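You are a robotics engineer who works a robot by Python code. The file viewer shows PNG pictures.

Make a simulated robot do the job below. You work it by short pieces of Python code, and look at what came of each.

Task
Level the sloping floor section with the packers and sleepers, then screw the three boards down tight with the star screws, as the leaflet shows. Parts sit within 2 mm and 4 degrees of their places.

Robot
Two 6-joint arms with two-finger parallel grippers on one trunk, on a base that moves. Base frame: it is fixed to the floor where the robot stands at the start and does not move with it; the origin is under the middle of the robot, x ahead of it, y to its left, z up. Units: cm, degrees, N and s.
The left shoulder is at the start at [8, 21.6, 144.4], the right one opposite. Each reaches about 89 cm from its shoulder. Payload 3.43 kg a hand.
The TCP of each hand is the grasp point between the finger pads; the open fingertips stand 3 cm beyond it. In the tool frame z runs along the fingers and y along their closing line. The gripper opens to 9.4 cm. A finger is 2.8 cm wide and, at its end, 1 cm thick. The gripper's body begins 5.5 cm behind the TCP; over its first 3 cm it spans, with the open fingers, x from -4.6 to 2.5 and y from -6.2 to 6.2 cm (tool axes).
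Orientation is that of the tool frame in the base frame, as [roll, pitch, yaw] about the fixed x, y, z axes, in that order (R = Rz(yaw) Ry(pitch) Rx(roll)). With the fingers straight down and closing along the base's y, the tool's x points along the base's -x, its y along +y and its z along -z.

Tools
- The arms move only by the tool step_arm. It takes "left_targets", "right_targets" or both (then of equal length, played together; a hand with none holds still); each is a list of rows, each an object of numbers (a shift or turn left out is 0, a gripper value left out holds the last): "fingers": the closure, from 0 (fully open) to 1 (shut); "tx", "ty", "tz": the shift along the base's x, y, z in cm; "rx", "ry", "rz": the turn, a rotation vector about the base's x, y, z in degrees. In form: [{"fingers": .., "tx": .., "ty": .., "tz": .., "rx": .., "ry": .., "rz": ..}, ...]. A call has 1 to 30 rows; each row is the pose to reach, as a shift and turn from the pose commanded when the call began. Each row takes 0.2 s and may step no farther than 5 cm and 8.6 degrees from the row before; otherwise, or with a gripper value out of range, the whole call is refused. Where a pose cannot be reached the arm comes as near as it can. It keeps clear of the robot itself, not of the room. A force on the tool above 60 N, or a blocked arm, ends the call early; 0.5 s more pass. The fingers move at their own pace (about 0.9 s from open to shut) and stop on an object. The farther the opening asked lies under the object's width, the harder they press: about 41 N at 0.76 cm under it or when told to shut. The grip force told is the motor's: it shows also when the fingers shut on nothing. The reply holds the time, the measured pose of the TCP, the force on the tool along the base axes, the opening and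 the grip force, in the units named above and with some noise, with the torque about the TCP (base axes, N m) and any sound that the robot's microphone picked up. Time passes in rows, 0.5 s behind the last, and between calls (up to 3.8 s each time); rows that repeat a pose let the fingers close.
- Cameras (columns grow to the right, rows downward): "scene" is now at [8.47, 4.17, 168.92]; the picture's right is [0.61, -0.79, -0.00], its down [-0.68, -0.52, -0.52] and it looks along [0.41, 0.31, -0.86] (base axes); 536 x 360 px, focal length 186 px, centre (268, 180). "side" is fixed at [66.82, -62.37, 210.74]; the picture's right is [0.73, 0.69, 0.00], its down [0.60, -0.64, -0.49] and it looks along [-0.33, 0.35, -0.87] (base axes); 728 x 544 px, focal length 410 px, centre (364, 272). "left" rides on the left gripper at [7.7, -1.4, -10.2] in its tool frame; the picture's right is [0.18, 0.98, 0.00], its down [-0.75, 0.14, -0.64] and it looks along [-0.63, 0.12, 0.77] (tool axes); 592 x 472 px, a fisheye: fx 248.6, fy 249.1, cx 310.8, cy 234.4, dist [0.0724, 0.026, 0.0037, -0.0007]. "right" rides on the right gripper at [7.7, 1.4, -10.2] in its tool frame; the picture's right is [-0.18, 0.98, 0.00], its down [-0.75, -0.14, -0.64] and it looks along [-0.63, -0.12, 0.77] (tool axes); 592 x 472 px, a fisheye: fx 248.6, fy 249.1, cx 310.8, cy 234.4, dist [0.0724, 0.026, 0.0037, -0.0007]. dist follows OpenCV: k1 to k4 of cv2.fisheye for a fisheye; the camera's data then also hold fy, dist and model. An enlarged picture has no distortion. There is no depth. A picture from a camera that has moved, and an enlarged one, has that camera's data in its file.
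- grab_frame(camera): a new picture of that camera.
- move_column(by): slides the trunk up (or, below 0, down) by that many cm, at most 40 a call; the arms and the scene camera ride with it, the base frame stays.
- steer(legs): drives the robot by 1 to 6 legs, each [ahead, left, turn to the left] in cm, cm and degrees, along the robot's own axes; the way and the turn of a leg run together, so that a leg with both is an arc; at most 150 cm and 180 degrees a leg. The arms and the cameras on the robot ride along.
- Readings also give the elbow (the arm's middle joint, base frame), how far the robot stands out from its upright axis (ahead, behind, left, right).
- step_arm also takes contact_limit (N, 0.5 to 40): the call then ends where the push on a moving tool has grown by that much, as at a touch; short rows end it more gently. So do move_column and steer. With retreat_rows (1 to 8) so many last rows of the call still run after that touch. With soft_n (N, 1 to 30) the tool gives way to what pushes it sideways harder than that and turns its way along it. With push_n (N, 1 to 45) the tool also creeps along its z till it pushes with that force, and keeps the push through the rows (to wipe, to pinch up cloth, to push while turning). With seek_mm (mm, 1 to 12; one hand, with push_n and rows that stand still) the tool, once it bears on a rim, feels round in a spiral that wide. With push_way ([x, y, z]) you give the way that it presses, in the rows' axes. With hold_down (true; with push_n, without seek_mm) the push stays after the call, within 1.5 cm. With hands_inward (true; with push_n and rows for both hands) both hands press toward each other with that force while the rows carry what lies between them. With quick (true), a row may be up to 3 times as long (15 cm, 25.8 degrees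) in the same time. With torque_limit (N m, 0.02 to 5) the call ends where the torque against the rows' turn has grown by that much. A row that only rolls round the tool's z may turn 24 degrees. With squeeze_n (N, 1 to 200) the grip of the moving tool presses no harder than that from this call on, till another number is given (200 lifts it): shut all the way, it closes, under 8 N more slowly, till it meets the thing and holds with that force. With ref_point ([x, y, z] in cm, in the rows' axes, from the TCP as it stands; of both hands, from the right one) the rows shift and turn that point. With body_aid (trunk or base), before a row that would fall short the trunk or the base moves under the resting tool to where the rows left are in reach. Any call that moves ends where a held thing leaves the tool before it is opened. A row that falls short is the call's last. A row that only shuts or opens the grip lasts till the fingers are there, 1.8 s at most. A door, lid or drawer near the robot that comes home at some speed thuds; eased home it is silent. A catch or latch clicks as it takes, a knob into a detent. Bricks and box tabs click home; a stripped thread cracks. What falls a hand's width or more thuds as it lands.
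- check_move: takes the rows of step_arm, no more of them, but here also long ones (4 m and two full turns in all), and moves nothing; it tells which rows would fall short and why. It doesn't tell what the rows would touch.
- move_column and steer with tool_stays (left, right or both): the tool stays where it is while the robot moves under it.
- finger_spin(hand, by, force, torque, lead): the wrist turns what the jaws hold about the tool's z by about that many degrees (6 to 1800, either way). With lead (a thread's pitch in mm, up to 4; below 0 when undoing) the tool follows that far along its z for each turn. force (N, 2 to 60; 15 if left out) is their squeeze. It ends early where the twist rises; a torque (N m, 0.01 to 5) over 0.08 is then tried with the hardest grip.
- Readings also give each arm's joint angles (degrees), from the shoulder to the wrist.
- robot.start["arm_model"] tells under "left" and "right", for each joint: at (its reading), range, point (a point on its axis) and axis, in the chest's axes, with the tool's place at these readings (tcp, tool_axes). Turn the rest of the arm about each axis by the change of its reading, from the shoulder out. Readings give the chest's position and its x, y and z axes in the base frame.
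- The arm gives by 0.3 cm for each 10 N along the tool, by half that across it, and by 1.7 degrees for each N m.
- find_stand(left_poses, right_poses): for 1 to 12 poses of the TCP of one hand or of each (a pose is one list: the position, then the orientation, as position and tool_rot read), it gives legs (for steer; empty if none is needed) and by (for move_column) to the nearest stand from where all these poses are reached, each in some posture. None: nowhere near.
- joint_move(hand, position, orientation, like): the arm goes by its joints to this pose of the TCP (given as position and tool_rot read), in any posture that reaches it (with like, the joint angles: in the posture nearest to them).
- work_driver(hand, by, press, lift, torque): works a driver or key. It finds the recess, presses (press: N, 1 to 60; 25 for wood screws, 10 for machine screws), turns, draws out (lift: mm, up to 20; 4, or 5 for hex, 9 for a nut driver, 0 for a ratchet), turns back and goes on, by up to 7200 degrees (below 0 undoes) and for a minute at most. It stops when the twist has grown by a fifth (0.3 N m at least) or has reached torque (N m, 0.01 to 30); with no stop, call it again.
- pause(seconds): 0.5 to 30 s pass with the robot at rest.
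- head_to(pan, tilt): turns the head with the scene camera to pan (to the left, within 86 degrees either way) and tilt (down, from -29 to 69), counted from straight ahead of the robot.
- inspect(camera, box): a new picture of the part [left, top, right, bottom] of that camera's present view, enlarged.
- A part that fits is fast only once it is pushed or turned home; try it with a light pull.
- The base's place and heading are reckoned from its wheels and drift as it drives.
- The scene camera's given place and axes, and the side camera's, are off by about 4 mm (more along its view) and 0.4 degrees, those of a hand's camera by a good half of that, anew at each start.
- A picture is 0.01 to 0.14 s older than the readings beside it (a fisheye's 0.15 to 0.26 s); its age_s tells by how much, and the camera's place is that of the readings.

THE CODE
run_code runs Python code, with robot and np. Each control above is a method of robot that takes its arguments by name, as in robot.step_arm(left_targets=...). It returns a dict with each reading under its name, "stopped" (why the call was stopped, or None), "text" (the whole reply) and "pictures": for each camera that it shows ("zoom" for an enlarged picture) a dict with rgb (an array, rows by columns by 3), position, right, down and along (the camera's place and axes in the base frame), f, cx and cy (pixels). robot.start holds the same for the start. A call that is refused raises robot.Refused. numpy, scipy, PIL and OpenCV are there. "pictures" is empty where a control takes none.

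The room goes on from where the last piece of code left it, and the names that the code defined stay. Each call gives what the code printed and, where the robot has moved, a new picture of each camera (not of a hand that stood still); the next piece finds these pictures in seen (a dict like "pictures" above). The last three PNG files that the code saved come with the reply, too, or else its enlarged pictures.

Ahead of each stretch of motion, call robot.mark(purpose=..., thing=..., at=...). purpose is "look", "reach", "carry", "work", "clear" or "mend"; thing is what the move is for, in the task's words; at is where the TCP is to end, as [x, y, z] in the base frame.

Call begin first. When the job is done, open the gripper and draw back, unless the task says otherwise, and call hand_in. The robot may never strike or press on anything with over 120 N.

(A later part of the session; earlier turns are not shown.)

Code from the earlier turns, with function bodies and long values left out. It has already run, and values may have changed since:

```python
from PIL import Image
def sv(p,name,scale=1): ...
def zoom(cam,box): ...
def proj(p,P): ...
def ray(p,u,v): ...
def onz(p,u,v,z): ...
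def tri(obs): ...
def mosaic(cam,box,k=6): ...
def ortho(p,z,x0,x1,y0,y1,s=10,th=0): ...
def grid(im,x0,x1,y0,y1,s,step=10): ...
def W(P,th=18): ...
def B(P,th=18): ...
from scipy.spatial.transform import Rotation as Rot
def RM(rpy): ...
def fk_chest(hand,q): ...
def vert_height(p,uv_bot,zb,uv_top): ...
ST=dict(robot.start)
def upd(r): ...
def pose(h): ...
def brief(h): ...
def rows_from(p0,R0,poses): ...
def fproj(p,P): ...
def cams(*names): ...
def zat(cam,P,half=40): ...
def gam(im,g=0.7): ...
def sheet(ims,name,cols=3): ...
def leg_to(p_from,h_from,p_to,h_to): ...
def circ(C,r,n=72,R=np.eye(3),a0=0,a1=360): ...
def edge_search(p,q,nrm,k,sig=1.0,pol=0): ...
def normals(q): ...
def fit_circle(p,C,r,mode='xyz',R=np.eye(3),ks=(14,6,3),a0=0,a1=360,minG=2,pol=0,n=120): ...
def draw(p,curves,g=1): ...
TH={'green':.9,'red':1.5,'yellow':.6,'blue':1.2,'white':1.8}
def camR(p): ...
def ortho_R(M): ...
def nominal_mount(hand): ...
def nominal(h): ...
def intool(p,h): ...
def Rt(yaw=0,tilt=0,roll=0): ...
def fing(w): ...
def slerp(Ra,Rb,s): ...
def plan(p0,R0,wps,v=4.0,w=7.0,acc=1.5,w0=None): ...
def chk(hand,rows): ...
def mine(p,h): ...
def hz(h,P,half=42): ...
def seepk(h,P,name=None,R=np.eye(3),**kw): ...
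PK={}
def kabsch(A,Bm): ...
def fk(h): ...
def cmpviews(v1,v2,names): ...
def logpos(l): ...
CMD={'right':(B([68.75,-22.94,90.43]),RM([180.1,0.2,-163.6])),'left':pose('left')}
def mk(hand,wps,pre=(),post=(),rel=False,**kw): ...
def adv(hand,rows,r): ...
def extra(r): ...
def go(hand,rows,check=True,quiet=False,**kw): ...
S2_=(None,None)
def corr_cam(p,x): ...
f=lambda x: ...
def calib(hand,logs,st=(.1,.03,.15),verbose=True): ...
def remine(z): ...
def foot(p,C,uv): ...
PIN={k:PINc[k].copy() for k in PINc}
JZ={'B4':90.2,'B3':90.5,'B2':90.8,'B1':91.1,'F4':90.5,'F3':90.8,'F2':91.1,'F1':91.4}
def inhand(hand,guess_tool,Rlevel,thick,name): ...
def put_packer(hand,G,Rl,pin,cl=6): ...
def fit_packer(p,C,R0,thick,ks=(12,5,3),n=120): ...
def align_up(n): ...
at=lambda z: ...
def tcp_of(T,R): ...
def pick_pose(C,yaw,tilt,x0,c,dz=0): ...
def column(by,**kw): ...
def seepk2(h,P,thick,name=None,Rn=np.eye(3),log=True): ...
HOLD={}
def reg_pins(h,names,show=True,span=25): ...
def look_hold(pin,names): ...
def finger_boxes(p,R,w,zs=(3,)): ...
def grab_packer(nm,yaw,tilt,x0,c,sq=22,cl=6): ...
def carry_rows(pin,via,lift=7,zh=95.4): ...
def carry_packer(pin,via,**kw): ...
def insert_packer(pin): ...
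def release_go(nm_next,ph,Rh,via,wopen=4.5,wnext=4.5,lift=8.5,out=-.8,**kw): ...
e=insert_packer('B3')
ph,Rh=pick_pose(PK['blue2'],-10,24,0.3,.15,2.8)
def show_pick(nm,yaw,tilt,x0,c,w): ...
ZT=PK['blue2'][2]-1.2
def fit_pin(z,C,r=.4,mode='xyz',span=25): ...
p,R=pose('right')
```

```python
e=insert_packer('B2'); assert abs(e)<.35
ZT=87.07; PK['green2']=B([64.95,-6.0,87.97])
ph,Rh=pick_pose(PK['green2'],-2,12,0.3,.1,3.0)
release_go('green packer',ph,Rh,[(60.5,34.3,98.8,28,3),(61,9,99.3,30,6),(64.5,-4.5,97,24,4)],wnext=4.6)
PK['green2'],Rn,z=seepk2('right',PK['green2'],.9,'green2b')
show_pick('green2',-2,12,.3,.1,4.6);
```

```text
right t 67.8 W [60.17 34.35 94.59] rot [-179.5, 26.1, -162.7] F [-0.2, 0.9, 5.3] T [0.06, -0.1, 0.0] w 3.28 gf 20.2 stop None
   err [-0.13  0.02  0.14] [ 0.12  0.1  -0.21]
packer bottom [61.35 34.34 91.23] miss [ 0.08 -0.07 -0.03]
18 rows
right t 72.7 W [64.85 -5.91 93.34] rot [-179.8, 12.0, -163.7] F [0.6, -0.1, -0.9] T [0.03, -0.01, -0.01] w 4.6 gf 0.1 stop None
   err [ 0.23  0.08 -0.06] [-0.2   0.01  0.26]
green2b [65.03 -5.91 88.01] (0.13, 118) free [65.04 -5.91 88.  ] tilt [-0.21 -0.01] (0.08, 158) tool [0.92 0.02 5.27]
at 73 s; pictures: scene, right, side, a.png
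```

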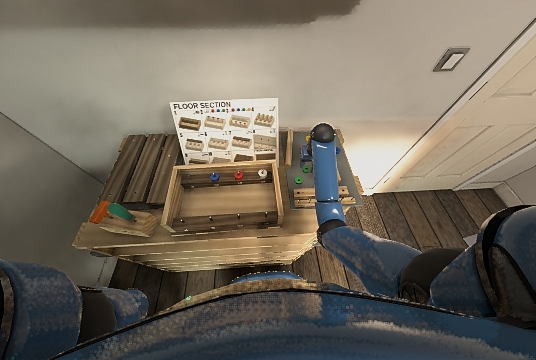

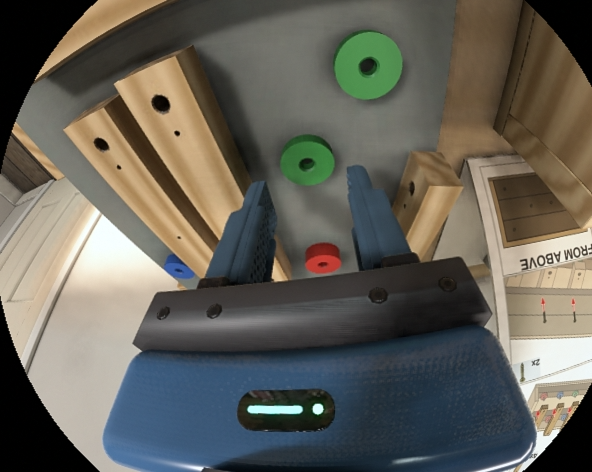

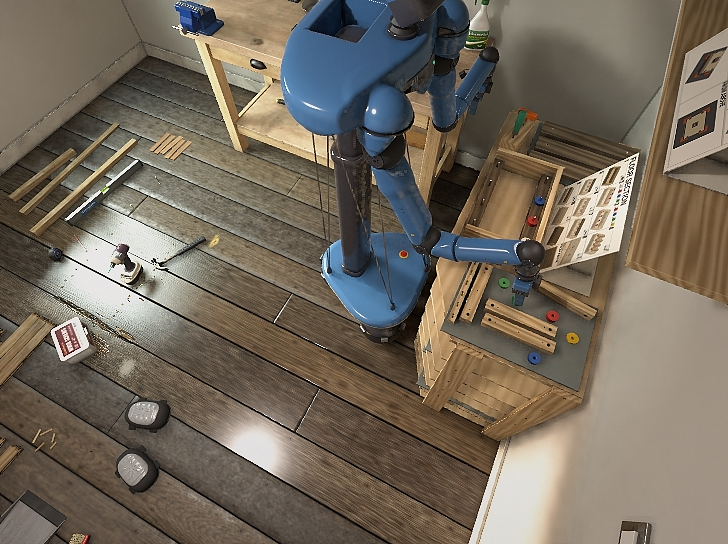

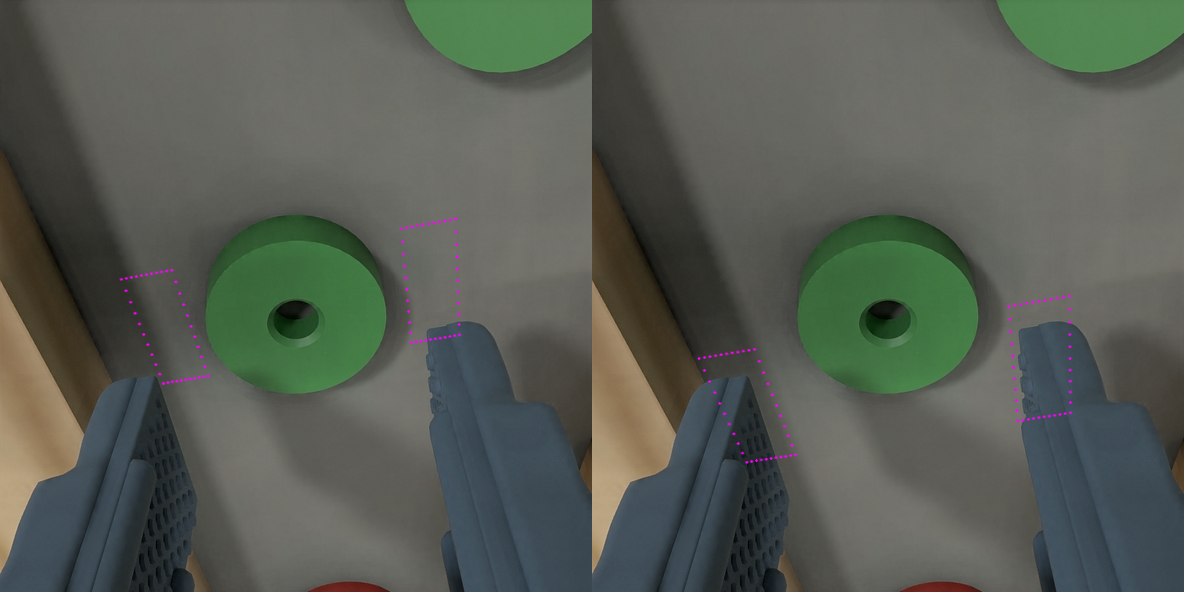

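```python
def grab_thin(nm,yaw,tilt,x0,sq=12):
    global ZT
    t=TH[nm.rstrip('12')]; ZT=PK[nm][2]-t
    pg,Rg=pick_pose(PK[nm],yaw,tilt,x0,-.12)
    robot.mark(purpose='reach',thing=nm.rstrip('12')+' packer',at=pg.tolist())
    go('right',mk('right',[(pg,Rg)],v=.6,acc=.3,rel=True),contact_limit=3)
    p,R=pose('right'); print('corner over tray',(p+R@[1.4,0,3])[2]-ZT)
    assert (p+R@[1.4,0,3])[2]-ZT<.25
    go('right',[dict(fingers=1.0)],squeeze_n=sq)
    assert 3.2<ST['right_grip_width']<3.65
    p,R=pose('right')
    HOLD.update(nm=nm,t=t,R=R,yaw=yaw,tilt=tilt,G=R.T@(np.r_[PK[nm][:2],ZT]-p)); HOLD['G'][1]=0.02; print('G',HOLD['G'])
grab_thin('green2',-2,12,.3)
def carry_rows(pin,via,lift=7,zh=95.4,lt=None):
    p,R=CMD['right']; G=HOLD['G']; Rl=Rot.from_euler('z',-.3-HOLD['yaw'],degrees=True).as_matrix()@HOLD['R']; HOLD['Rl']=Rl
    P=PIN[pin]; at=lambda z,du=0:np.r_[P[:2],z]-Rl@G+B([du,0,0])
    wps=[(p+[0,0,lift],R,3)]+[(B(v_[:3])-Rt(0,v_[3])@G,Rt(0,v_[3]),v_[4] if len(v_)>4 else 8) for v_ in via]+[(at(zh),Rl)]
    return mk('right',wps,post=S2_),at
carry_packer('B1',[(64,-3,98.3,27,4),(60,11,99.3,30),(60.0,33,99,20),(60.3,44.0,98.4,14,2.5)],lift=3)
look_hold('B1',['B2','B3'])
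```

```text
right t 74.5 W [64.52 -6.01 90.16] rot [-179.7, 12.0, -164.3] F [0.1, 0.1, 0.1] T [-0.04, 0.01, 0.0] w 4.6 gf 0.0 stop None
   err [ 0.04 -0.03 -0.1 ] [-0.49  0.02 -0.1 ]
corner over tray -0.16066866833644156
right t 75.8 W [64.53 -6.05 90.16] rot [-179.7, 11.9, -164.3] F [0.2, 0.5, 0.8] T [-0.03, -0.03, -0.02] w 3.53 gf 7.9 stop None
   err [ 0.05 -0.07 -0.1 ] [-0.48  0.12 -0.1 ]
G [0.14 0.02 3.1 ]
20 rows
right t 79.9 W [61.01 44.46 98.4 ] rot [-179.5, 11.7, -162.4] F [-0.3, 0.0, 0.2] T [0.01, -0.01, 0.01] w 3.53 gf 7.6 stop None
   err [ 0.06  0.18 -0.06] [-0.19  0.2   0.16]
None [61.41 44.48 96.23] (0.2, 98) free [61.42 44.47 96.21] tilt [0.01 0.33] (0.12, 138) tool [0.03 0.03 2.23]
   B2 [ 0.04  0.3  -0.03] (0.16, 36)
   B3 [-0.62  0.77  0.43] (0.59, 27)
pin shift [ 0.08  0.26 -0.08] res 1.1
miss now [-0.11 -0.07  0.99]
at 80 s; pictures: scene, right, side, a.png
```

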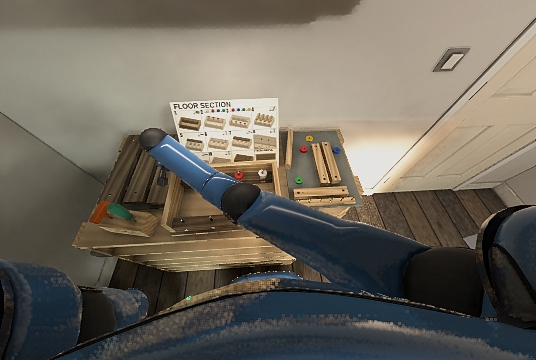

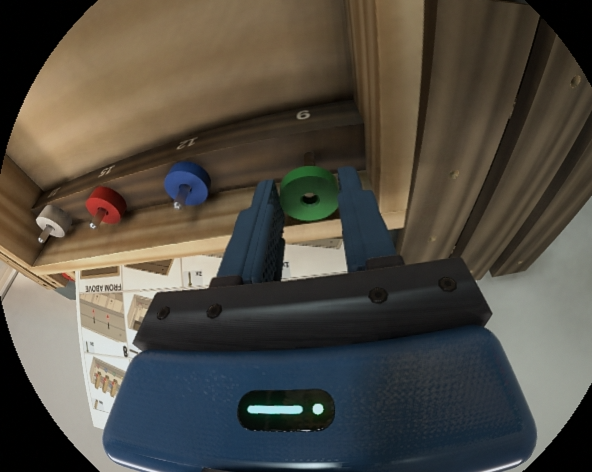

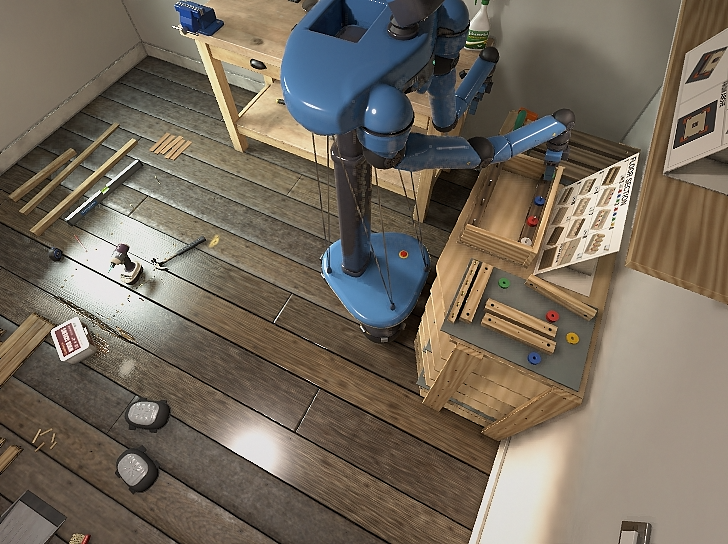

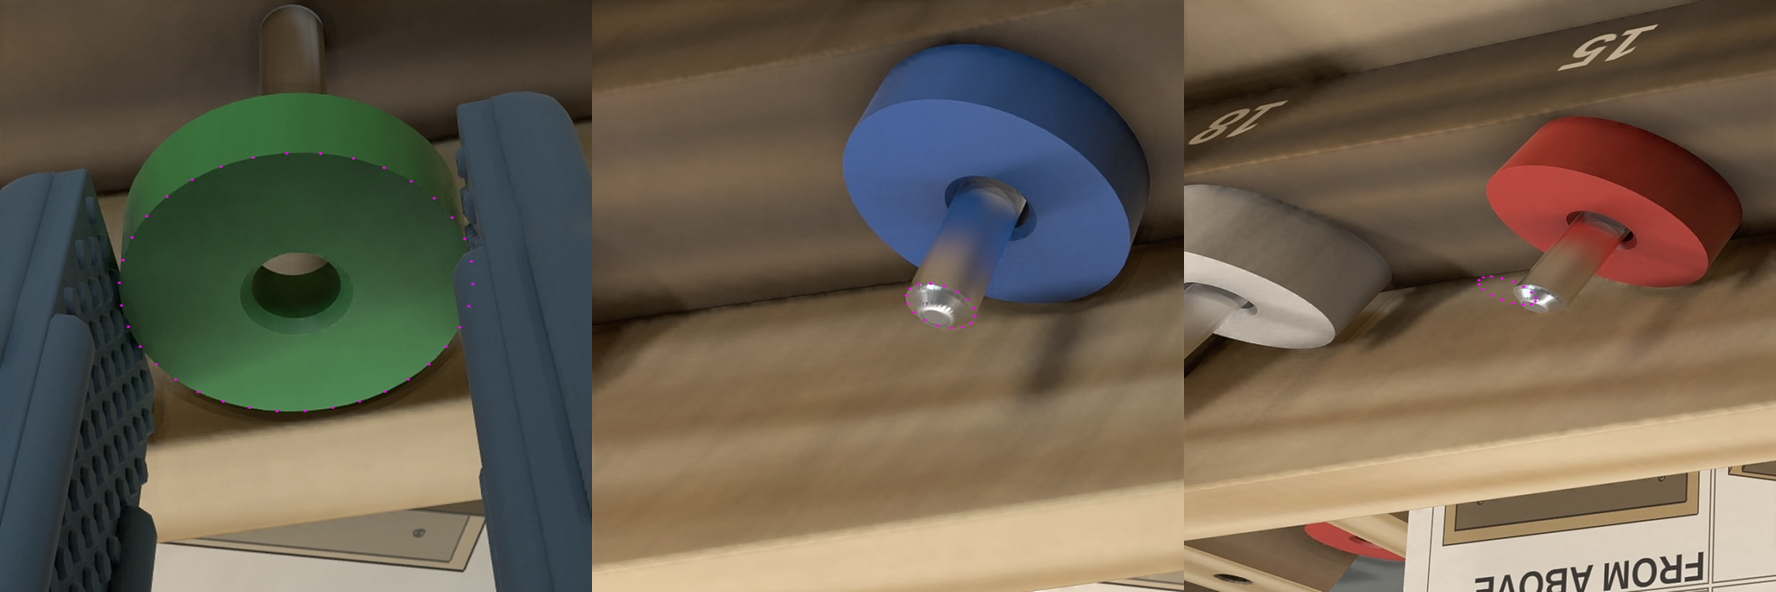

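```python
def shaft(h,pin,d0=np.zeros(3),z0=None,z1=None):
    """sideways offset of a pin's shaft from its two outline edges"""
    P=PIN[pin]+d0; z0=z0 or JZ[pin]+.5; z1=z1 or JZ[pin]+1.2
    z=hz(h,np.r_[P[:2],(z0+z1)/2],42); o=z['position']; e=np.r_[(P-o)[:2],0]; e/=np.linalg.norm(e); s=np.cross([0,0,1.],e)
    offs=[]
    for sg in(-1,1):
        Q=np.array([np.r_[P[:2],zz]+s*.4*sg for zz in np.linspace(z0,z1,25)]); q=proj(z,Q); nr=normals(q)
        E,G=edge_search(z,q,nr,12); k=np.sum((proj(z,Q+s*.1)-q)*nr,1)/.1
        offs.append(np.median(np.sum((E-q)*nr,1)/k))
    print('shaft offsets',np.round(offs,3),'along',W(s)); return s,np.mean(offs),z
s,o,z=shaft('right','B1',HOLD['d'])
C,Rn,_=seepk2('right',np.r_[PIN['B2'][:2],92.5],1.2); print(W(C-np.r_[PIN['B2'][:2],92.5]))
C,Rn,_=seepk2('right',np.r_[PIN['B3'][:2],92.5],1.5); print(W(C-np.r_[PIN['B3'][:2],92.5]))
Image.new('RGB',(8,8)).save('a.png')
```

```text
shaft offsets [ 0.   -0.04] along [0.15 0.99 0.  ]
None [61.5  34.61 92.45] (0.14, 108) free [61.52 34.58 92.42] tilt [-0.27  0.13] (0.07, 146) tool [ 0.64 -9.82  6.06]
[ 0.12  0.3  -0.08]
None [61.48 24.6  92.44] (0.15, 109) free [61.5  24.55 92.41] tilt [-0.25  0.17] (0.06, 148) tool [  0.59 -19.86   6.17]
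[ 0.15  0.27 -0.09]
at 80 s; pictures: a.png
```

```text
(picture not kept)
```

```python
e=insert_packer('B1'); assert abs(e)<.35
ZT=87.0; PK['yellow']=B([84.38,-11.46,87.62])
ph,Rh=pick_pose(PK['yellow'],-5,18.5,0.6,0,2.0)
release_go('yellow packer',ph,Rh,[(60.8,44.2,98.8,14,3),(60,30,99.3,22),(61,9,99.3,30,6),(76,-7,97,24)],wopen=4.2,wnext=4.8)
PK['yellow'],Rn,z=seepk2('right',PK['yellow'],.6,'yellow')
show_pick('yellow',-5,18.5,.6,0,4.8);
```

```text
right t 82.2 W [61.15 44.27 94.58] rot [-179.9, 11.7, -162.5] F [-0.7, -2.5, 4.1] T [0.06, 0.08, 0.04] w 3.54 gf 7.7 stop None
   err [ 0.1  -0.06  0.16] [-0.14  0.21  0.14]
packer bottom [61.57 44.29 91.49] miss [ 0.04 -0.24 -0.03]
24 rows
right t 88.3 W [ 83.76 -11.34  92.26] rot [-180.0, 18.3, -167.2] F [0.1, -0.1, 0.2] T [0.0, 0.01, -0.01] w 4.84 gf 0.0 stop None
   err [-0.24  0.09 -0.03] [ 0.02  0.2  -0.2 ]
yellow [ 84.18 -11.44  87.61] (0.21, 119) free [ 84.21 -11.45  87.58] tilt [-0.3  -0.11] (0.09, 159) tool [ 1.03 -0.07  4.59]
at 88 s; pictures: scene, right, side, a.png
```

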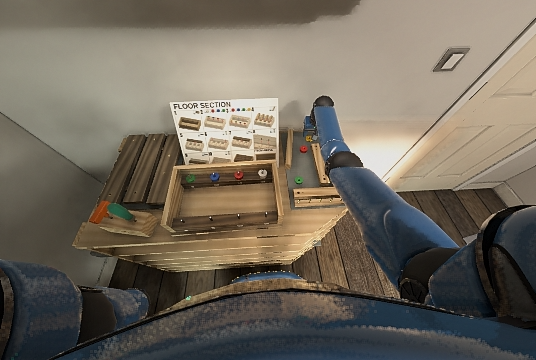

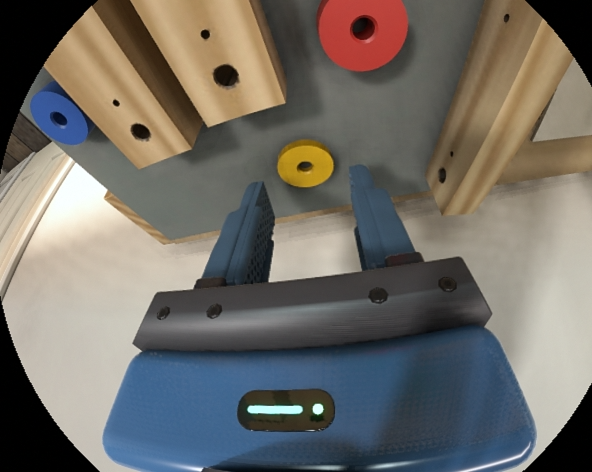

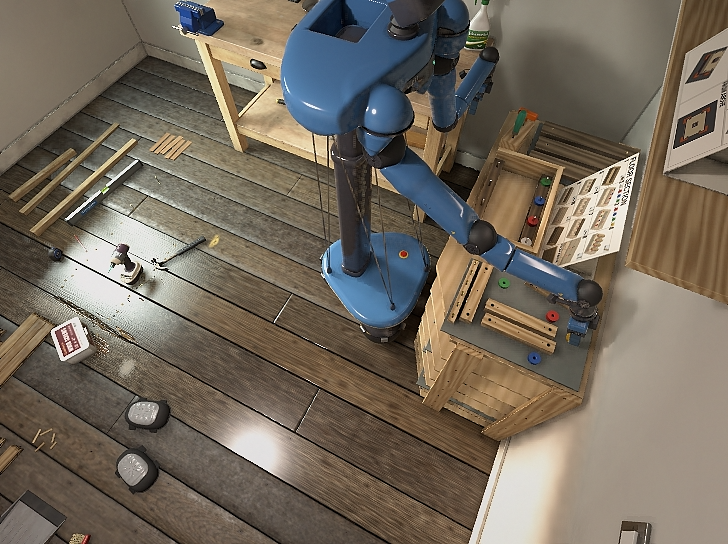

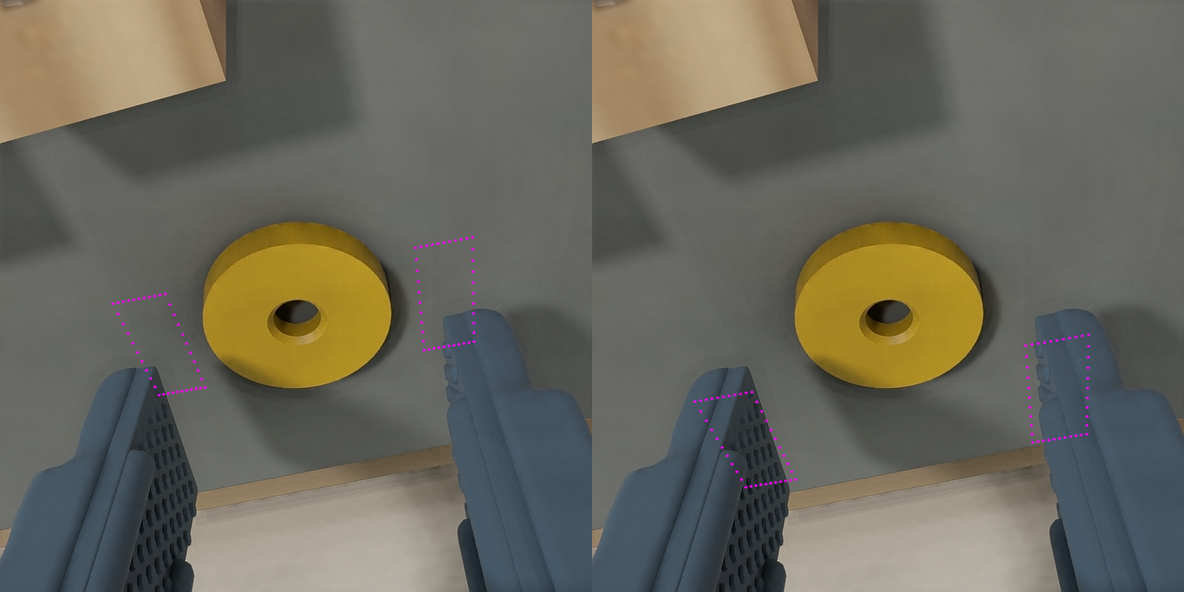

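```python
def grab_thin(nm,yaw,tilt,x0,sq=12,c=-.38):
    global ZT
    t=TH[nm.rstrip('12')]; ZT=PK[nm][2]-t
    pg,Rg=pick_pose(PK[nm],yaw,tilt,x0,c)
    robot.mark(purpose='reach',thing=nm.rstrip('12')+' packer',at=pg.tolist())
    go('right',mk('right',[(pg,Rg)],v=.5,acc=.25,rel=True),contact_limit=3)
    p,R=pose('right'); print('corner over tray',(p+R@[1.4,0,3])[2]-ZT)
    assert (p+R@[1.4,0,3])[2]-ZT<.1
    go('right',[dict(fingers=1.0)],squeeze_n=sq)
    assert 3.2<ST['right_grip_width']<3.65
    p,R=pose('right')
    HOLD.update(nm=nm,t=t,R=R,yaw=yaw,tilt=tilt,G=R.T@(np.r_[PK[nm][:2],ZT]-p)); HOLD['G'][1]=0.02; print('G',HOLD['G'])
grab_thin('yellow',-5,18.5,.65)
p,R=pose('right'); C,Rn,z=seepk2('right',PK['yellow'],.6)
sheet([draw(z,[circ(C,1.8,36,Rn)],.8)],'a.png')
rows,at=carry_rows('F1',[(72,-4,98.3,28),(59,13,99.3,31),(52,34,98.2,27),(43.5,44.2,97.4,20,2.5)],lift=6)
print(len(rows),chk('right',rows))
```

```text
right t 90.3 W [ 83.88 -11.35  90.11] rot [-179.8, 18.8, -166.7] F [1.3, 0.3, -0.1] T [0.05, -0.02, 0.0] w 4.84 gf 0.2 stop stopped in row 7 (right hand): the force on the tool changed by as much as was asked; the commanded pose now lies on the row's line, as far along as the tool got
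   err [0. 0. 0.] [0. 0. 0.]
  | stopped in row 7 (right hand): the force on the tool changed by as much as was asked; the commanded pose now lies on the row's line, as far along as the tool got
corner over tray -0.15936962030374957
right t 91.9 W [ 83.88 -11.4   90.11] rot [-179.9, 18.8, -166.7] F [-0.6, 0.1, 0.2] T [0.01, 0.01, 0.03] w 3.26 gf 9.7 stop None
   err [ 0.01 -0.04  0.  ] [ 0.09 -0.01  0.03]
G [0.7  0.02 3.07]
None [ 84.39 -11.4   87.57] (0.2, 86) free [ 84.44 -11.42  87.52] tilt [-0.35  0.12] (0.11, 127) tool [0.31 0.03 2.63]
25 right hand would fall short: row 19, 20, 21, 22, 23, 24, 25 (row 19: the arm would meet the robot's body; short by 3.4 cm and 2.0 degrees; no clear posture reaches the last pose from here; it does with the base -7.1 cm ahead and 7.1 to the left; it does with the tool turned by [13.0, 26.0, 7.0] degrees about the base axes; with body_aid the robot looks for a place from which the rows are in reach)
at 92 s; pictures: scene, right, side, a.png
```

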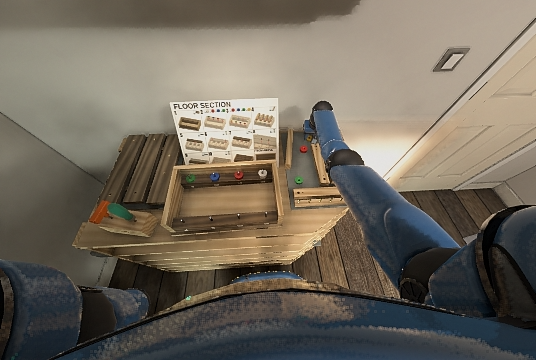

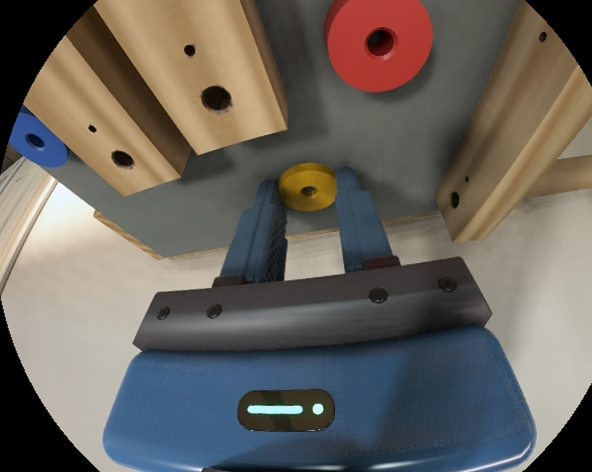

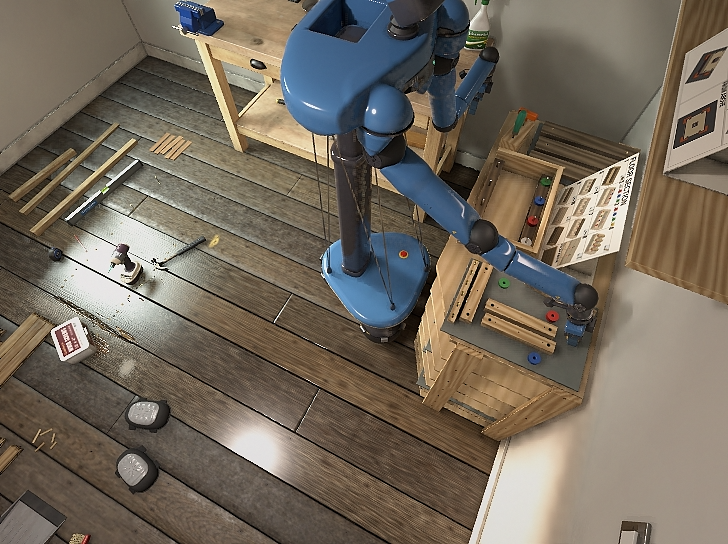

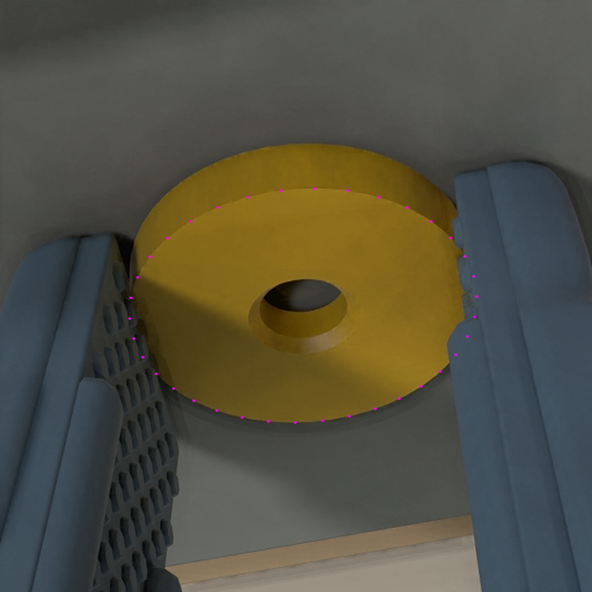

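```python
p,R=pose('right'); HOLD['G']=R.T@(C-[0,0,.6]-p); print(HOLD['G'])
def carry_rows(pin,via,lift=7,zh=95.4,yaw=-.3,post=S2_):
    p,R=CMD['right']; G=HOLD['G']; Rl=Rot.from_euler('z',yaw-HOLD['yaw'],degrees=True).as_matrix()@HOLD['R']; HOLD['Rl']=Rl
    P=PIN[pin]; at=lambda z,du=0:np.r_[P[:2],z]-Rl@G+B([du,0,0])
    Rv=lambda v_:Rt(v_[5] if len(v_)>5 else 0,v_[3])
    wps=[(p+[0,0,lift],R,3)]+[(B(v_[:3])-Rv(v_)@G,Rv(v_),v_[4] if len(v_)>4 else 8) for v_ in via]+[(at(zh),Rl)]
    return mk('right',wps,post=post),at
for yaw in (45,60,75,90):
    rows,at=carry_rows('F1',[(72,-4,98.3,28,8,3),(59,13,99.3,29,8,yaw*.35),(50,33,98.2,24,8,yaw*.8),(42.9,43.9,97.4,20,2.5,yaw)],lift=6,yaw=yaw,zh=91.9,post=())
    print(yaw,len(rows),chk('right',rows[:30]))
```

```text
[0.5  0.04 3.2 ]
45 24 right hand would fall short: row 20, 21, 22, 23, 24 (row 20: the arm would meet the robot's body; short by 1.1 cm and 1.0 degrees; no clear posture reaches the last pose from here; it does with the base 0.0 cm ahead and 10.0 to the left; it does with the tool turned by [6.0, 13.0, 5.0] degrees about the base axes; with body_aid the robot looks for a place from which the rows are in reach)
60 24 right hand would fall short: row 21, 22, 23, 24 (row 21: the arm would meet the robot's body; short by 2.1 cm and 2.0 degrees; no clear posture reaches the last pose from here; it does with the base 0.0 cm ahead and 10.0 to the left; it does with the tool turned by [-8.0, 12.0, 3.0] degrees about the base axes; with body_aid the robot looks for a place from which the rows are in reach)
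75 23 right hand would fall short: row 21, 22, 23 (row 21: the arm would meet the robot's body; short by 1.6 cm and 1.0 degrees; no clear posture reaches the last pose from here; it does with the base 0.0 cm ahead and 10.0 to the left; it does with the tool turned by [-11.0, 9.0, 3.0] degrees about the base axes; with body_aid the robot looks for a place from which the rows are in reach)
90 24 every row is in reach
at 92 s; pictures: scene, side
```

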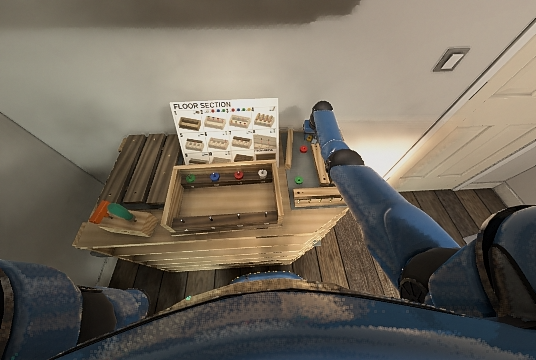

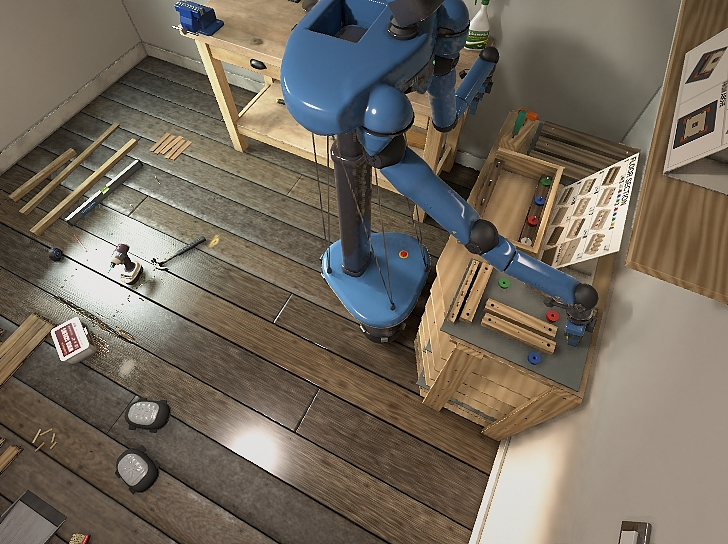

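```python
yaw=97
via=[(72,-4,98.3,28,8,3),(59,13,99.3,29,8,yaw*.35),(50,33,98.2,24,8,yaw*.8),(42.9,43.7,97.4,20,2.5,yaw)]
rows,at=carry_rows('F1',via,lift=6,yaw=yaw,zh=91.7,post=()); print(chk('right',rows))
carry_packer('F1',via,lift=6,yaw=yaw,zh=95.6)
look_hold('F1',['F2','B1','B2'])
```

```text
every row is in reach
25 rows
right t 97.1 W [42.68 43.59 98.93] rot [179.8, 18.8, -65.0] F [1.0, 0.2, 0.2] T [0.0, -0.03, -0.01] w 3.26 gf 10.1 stop None
   err [ 0.03 -0.23  0.14] [-0.04  0.28 -0.2 ]
None [42.57 44.11 96.38] (0.25, 88) free [42.57 44.14 96.34] tilt [ 0.25 -0.24] (0.18, 128) tool [0.31 0.03 2.63]
   F2 [-0.1  -0.04  0.  ] (nan, 0)
   B1 [-0.05 -0.3   0.04] (0.26, 45)
   B2 [ 0.34 -0.08  0.  ] (nan, 0)
pin shift [ 0.05 -0.23 -0.02] res 0.8
miss now [-0.03  0.    1.36]
at 97 s; pictures: scene, right, side, a.png
```

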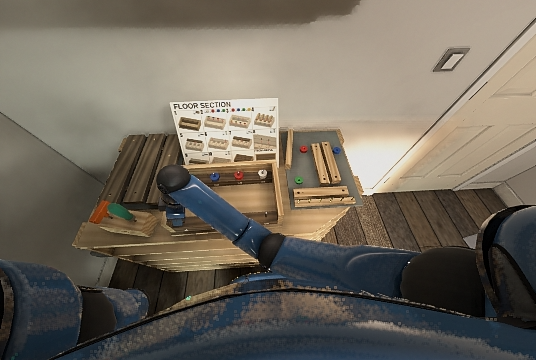

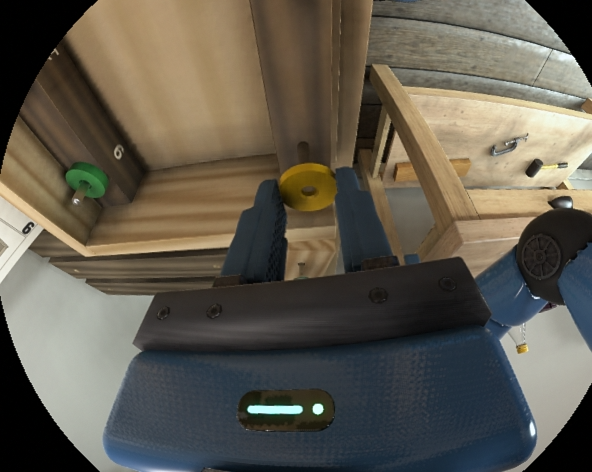

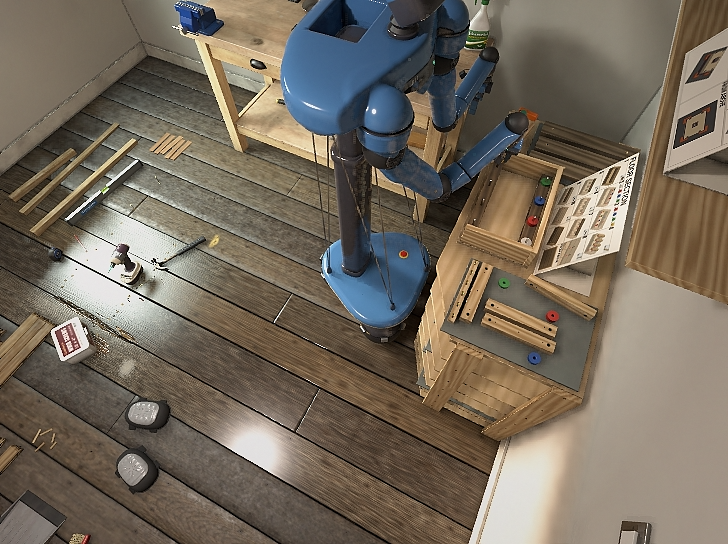

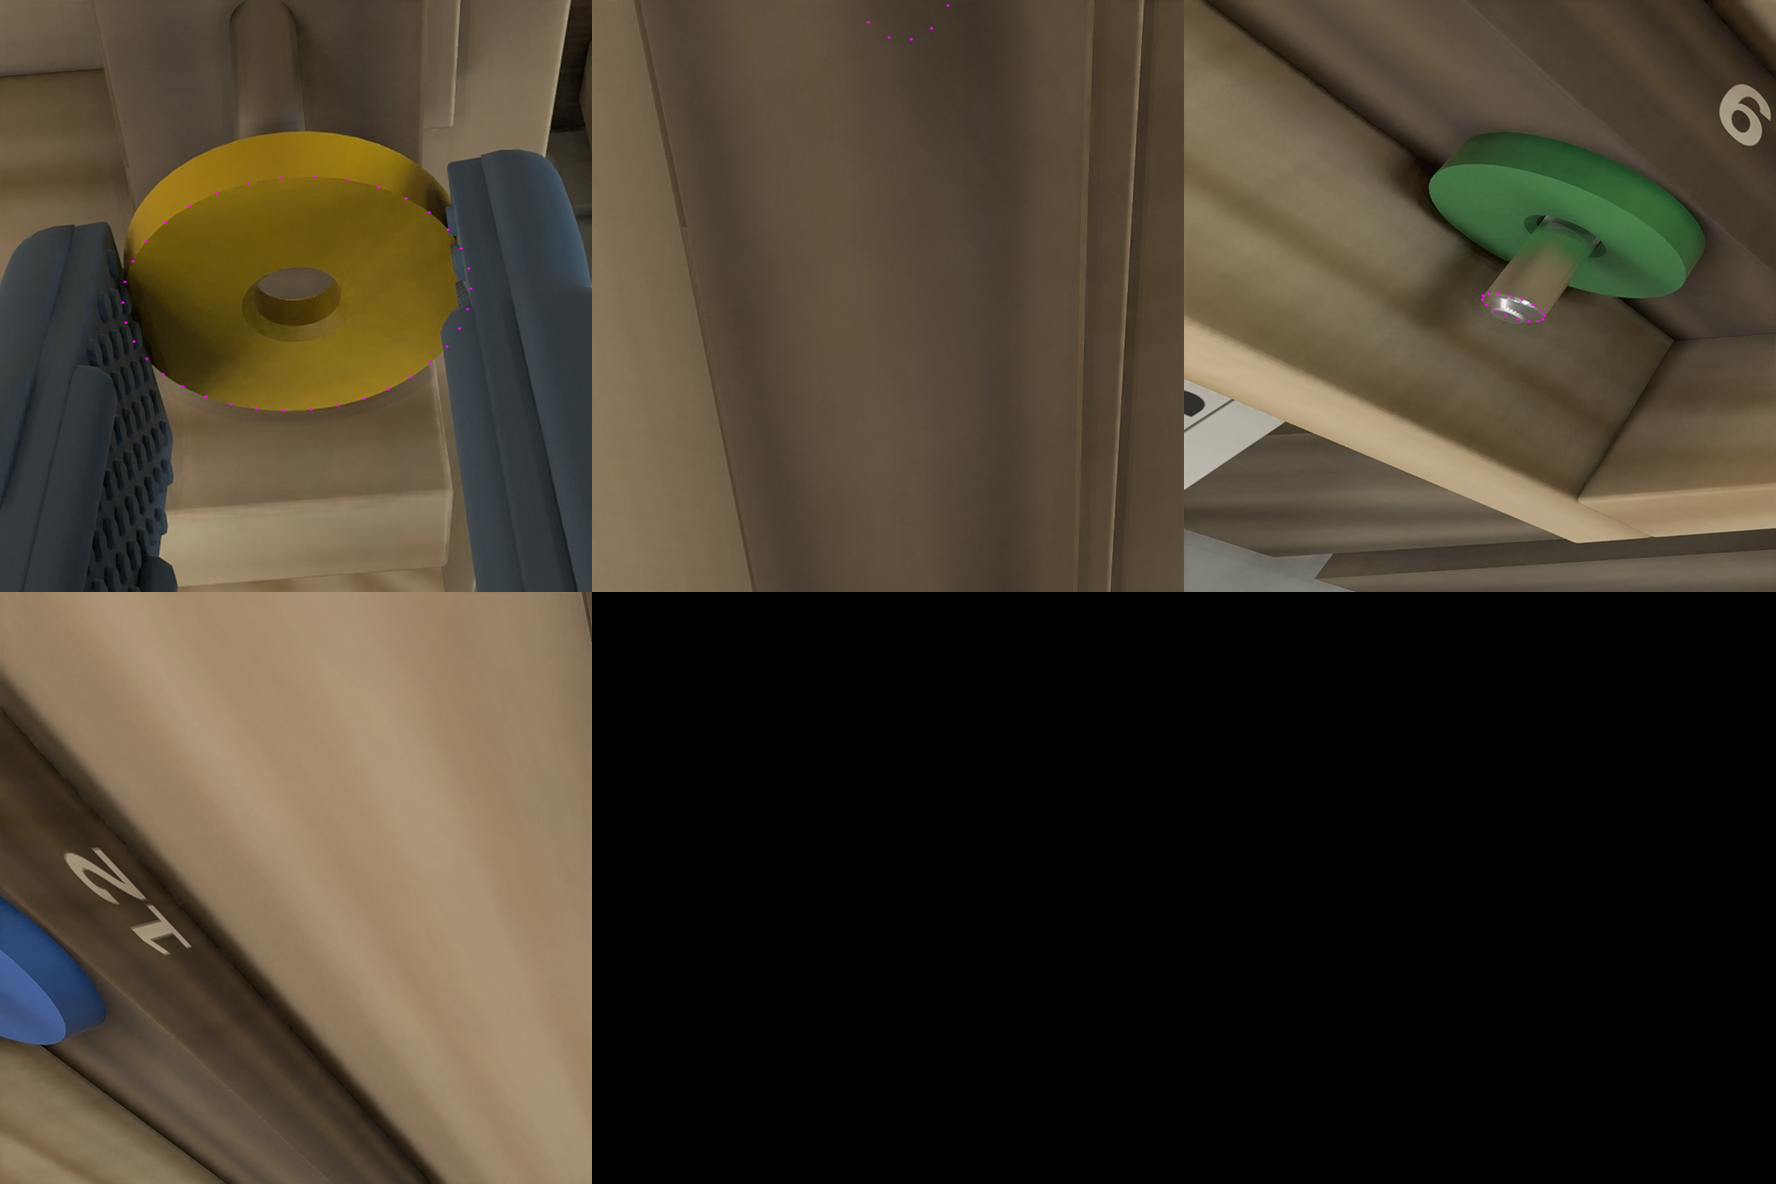

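```python
s,o,z=shaft('right','F1',HOLD['d'],92.3,93.0)
C,Rn,_=seepk2('right',np.r_[PIN['B1'][:2],92.5],.9); print(W(C-np.r_[PIN['B1'][:2],92.5]))
P=np.r_[(PIN['F1']+HOLD['d'])[:2],JZ['F1']+HOLD['d'][2]]; d=z['position']-P; az=np.degrees(np.arctan2(d[1],d[0]))
Cb,_,q=fit_circle(z,P,.4,'xy',ks=(10,5,3),a0=az-85,a1=az+85,n=40,minG=.5); print('foot',W(Cb-P),q)
sheet([draw(z,[circ(P,.4,9,a0=az-90,a1=az+90)],.7),draw(z,[],.7)],'a.png')
```

```text
shaft offsets [-0.13 -0.11] along [-1.  0.  0.]
None [61.58 44.09 92.48] (0.21, 109) free [61.59 44.09 92.48] tilt [ 0.14 -0.32] (0.08, 150) tool [  3.8  -18.84   5.46]
[ 0.14 -0.19 -0.02]
foot [0.13 0.02 0.  ] (0.07, 38)
at 97 s; pictures: a.png
```

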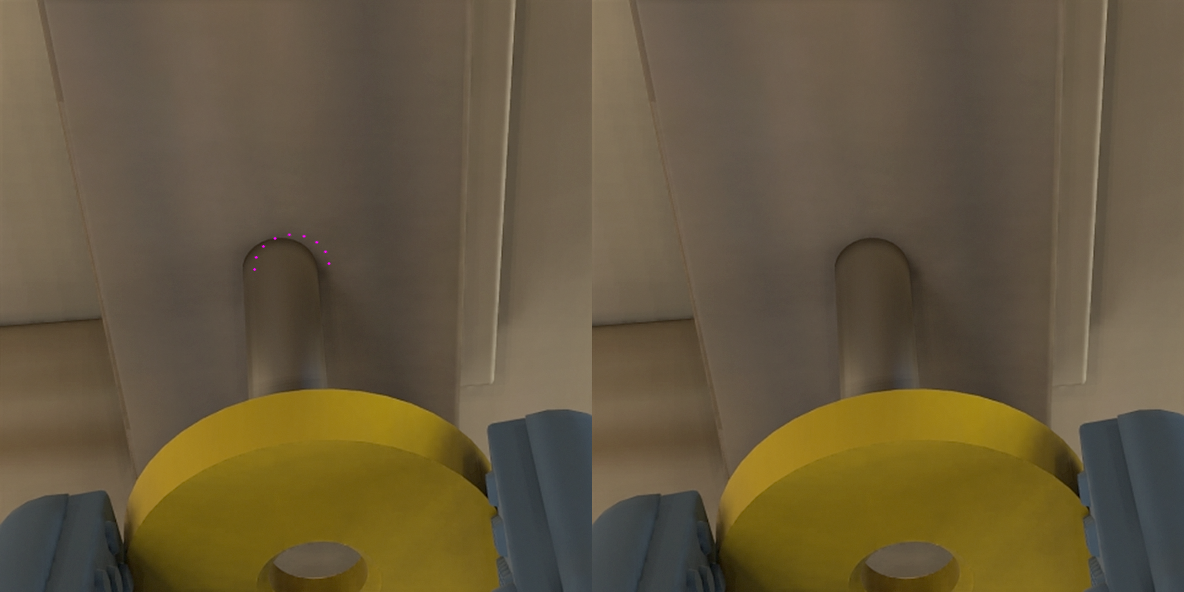

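```python
HOLD['d']=HOLD['d']+B([.125,.02,0])
e=insert_packer('F1'); assert abs(e)<.35
p,R=CMD['right']
robot.mark(purpose='clear',thing='yellow packer',at=(p+[0,0,11.5]).tolist())
go('right',[dict(fingers=fing(4.7))],quiet=True)
column(11.5)
ZT=87.07; PK['green1']=B([59.4,-1.48,87.95])
ph,Rh=pick_pose(PK['green1'],0,0,0,0,3.2)
p,R=CMD['right']
rows=mk('right',[(B([50,16,102.5]),Rt(30,12),10),(B([58,0,101]),Rt(0,4),5),(ph,Rh)],post=S2_); print(len(rows))
robot.mark(purpose='reach',thing='green packer',at=(ph-[0,0,3.2]).tolist())
go('right',rows)
PK['green1'],Rn,z=seepk2('right',PK['green1'],.9,'green1')
show_pick('green1',0,0,0,0,4.7);
```

```text
right t 99.2 W [42.93 43.79 95.11] rot [-179.6, 18.8, -65.0] F [0.5, -0.2, 5.7] T [-0.06, 0.11, 0.01] w 3.26 gf 9.8 stop None
   err [ 0.14 -0.07  0.43] [ 0.28 -0.03 -0.4 ]
packer bottom [42.86 44.34 91.92] miss [0.13 0.18 0.04]
left [ 23.65  81.26 100.59] err [-0.25  0.09  0.05] [0.3, -0.4, -0.5]
right [ 43.04  43.74 106.38] err [ 0.11 -0.05 -0.06] [0.3, 0.2, 0.0]
chest [1.02, 17.89, 144.67]
21
right t 106.4 W [59.52 -1.6  93.43] rot [-180.0, -0.3, -162.0] F [-0.2, 0.2, 0.4] T [-0.01, 0.01, 0.01] w 4.68 gf 0.0 stop None
   err [ 0.12 -0.12  0.16] [-0.   0.3 -0. ]
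green1 [59.57 -1.52 88.02] (0.15, 118) free [59.58 -1.52 88.  ] tilt [-0.32  0.07] (0.09, 158) tool [-0.09  0.08  5.43]
at 106 s; pictures: scene, right, left, side, a.png
```

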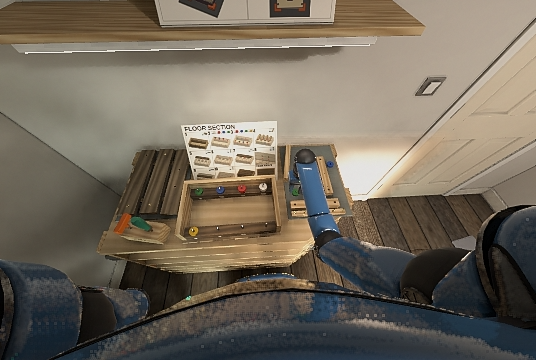

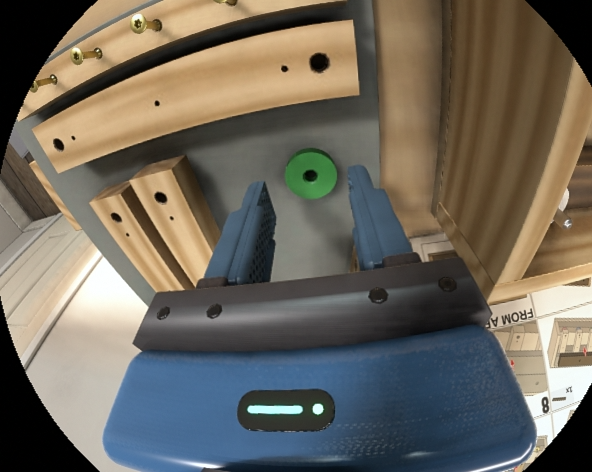

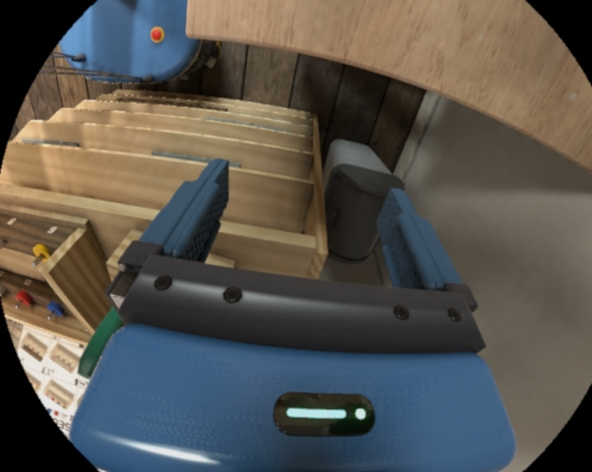

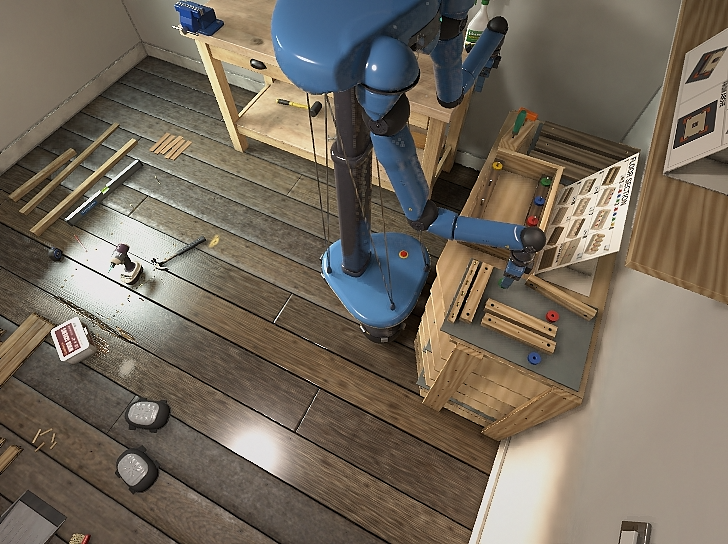

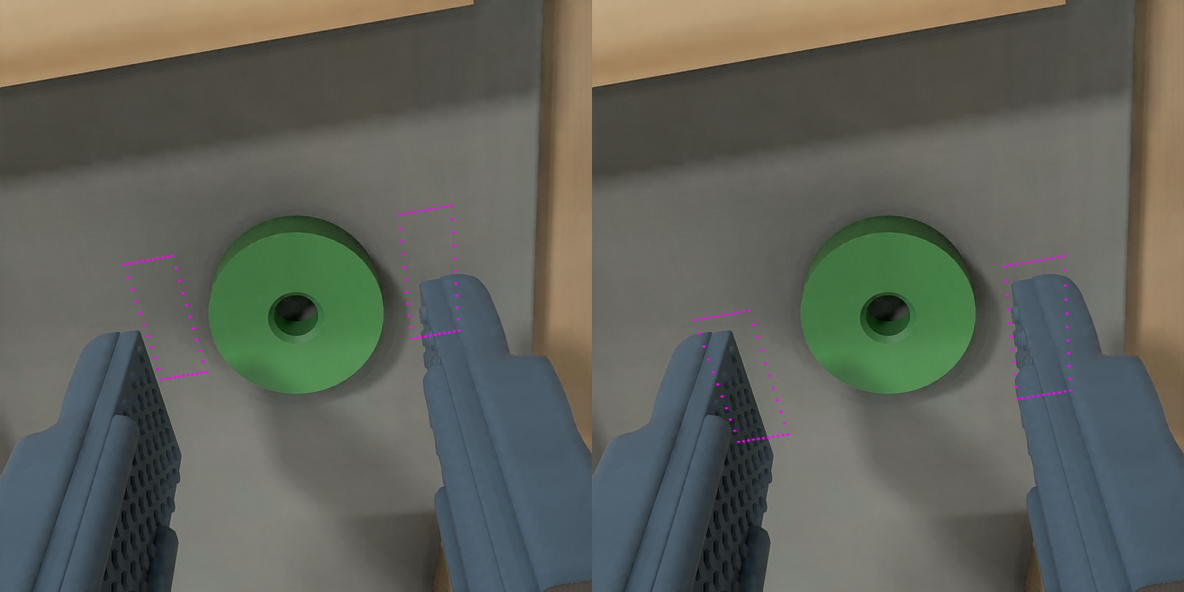

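```python
SCV=[hz('right',B([48.0,v_,90]),42) for v_ in(-3.4,-7.9,-12.3)]
sheet([z['rgb'] for z in SCV],'b.png')
for k in('F1','F2','F3','F4'): PIN[k]=PIN[k]+B([.05,0,0])
grab_thin('green1',0,0,0,sq=14,c=0.0)
via=[(57,1,98.6,8,4),(51,14,98.8,10),(43.2,33.5,97.5,2,3)]
rows,at=carry_rows('F2',via,lift=5,zh=91.4,post=()); print(chk('right',rows))
carry_packer('F2',via,lift=5)
look_hold('F2',['F1','F3'])
```

```text
right t 108.9 W [59.45 -1.52 89.98] rot [-180.0, 0.1, -161.9] F [0.6, -0.3, 0.4] T [0.02, -0.03, -0.01] w 4.68 gf 0.1 stop None
   err [-0.01 -0.12  0.04] [-0.   0.2  0.1]
corner over tray -0.12068043552773133
right t 110.3 W [59.41 -1.47 89.95] rot [-180.0, 0.1, -161.9] F [0.7, -0.5, 0.5] T [-0.02, 0.0, -0.02] w 3.45 gf 11.9 stop None
   err [-0.05 -0.07  0.01] [-0.   0.2  0.1]
G [-0.16  0.02  2.85]
every row is in reach
17 rows
right t 113.8 W [42.21 34.31 98.33] rot [179.7, 0.2, -162.1] F [-0.4, 0.3, -0.1] T [0.03, 0.0, 0.01] w 3.45 gf 11.2 stop None
   err [-0.18 -0.05  0.08] [ 0.3 -0.1  0.1]
None [42.17 34.35 96.34] (0.12, 91) free [42.17 34.35 96.33] tilt [-0.21 -0.22] (0.1, 132) tool [0.04 0.03 2.  ]
   F1 [ 0.39  0.45 -0.55] (0.49, 20)
   F3 [ 0.12 -0.1  -0.24] (0.28, 22)
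pin shift [0. 0. 0.] res 0.0
miss now [-0.37 -0.02  1.03]
at 114 s; pictures: scene, right, side, b.png, a.png
```

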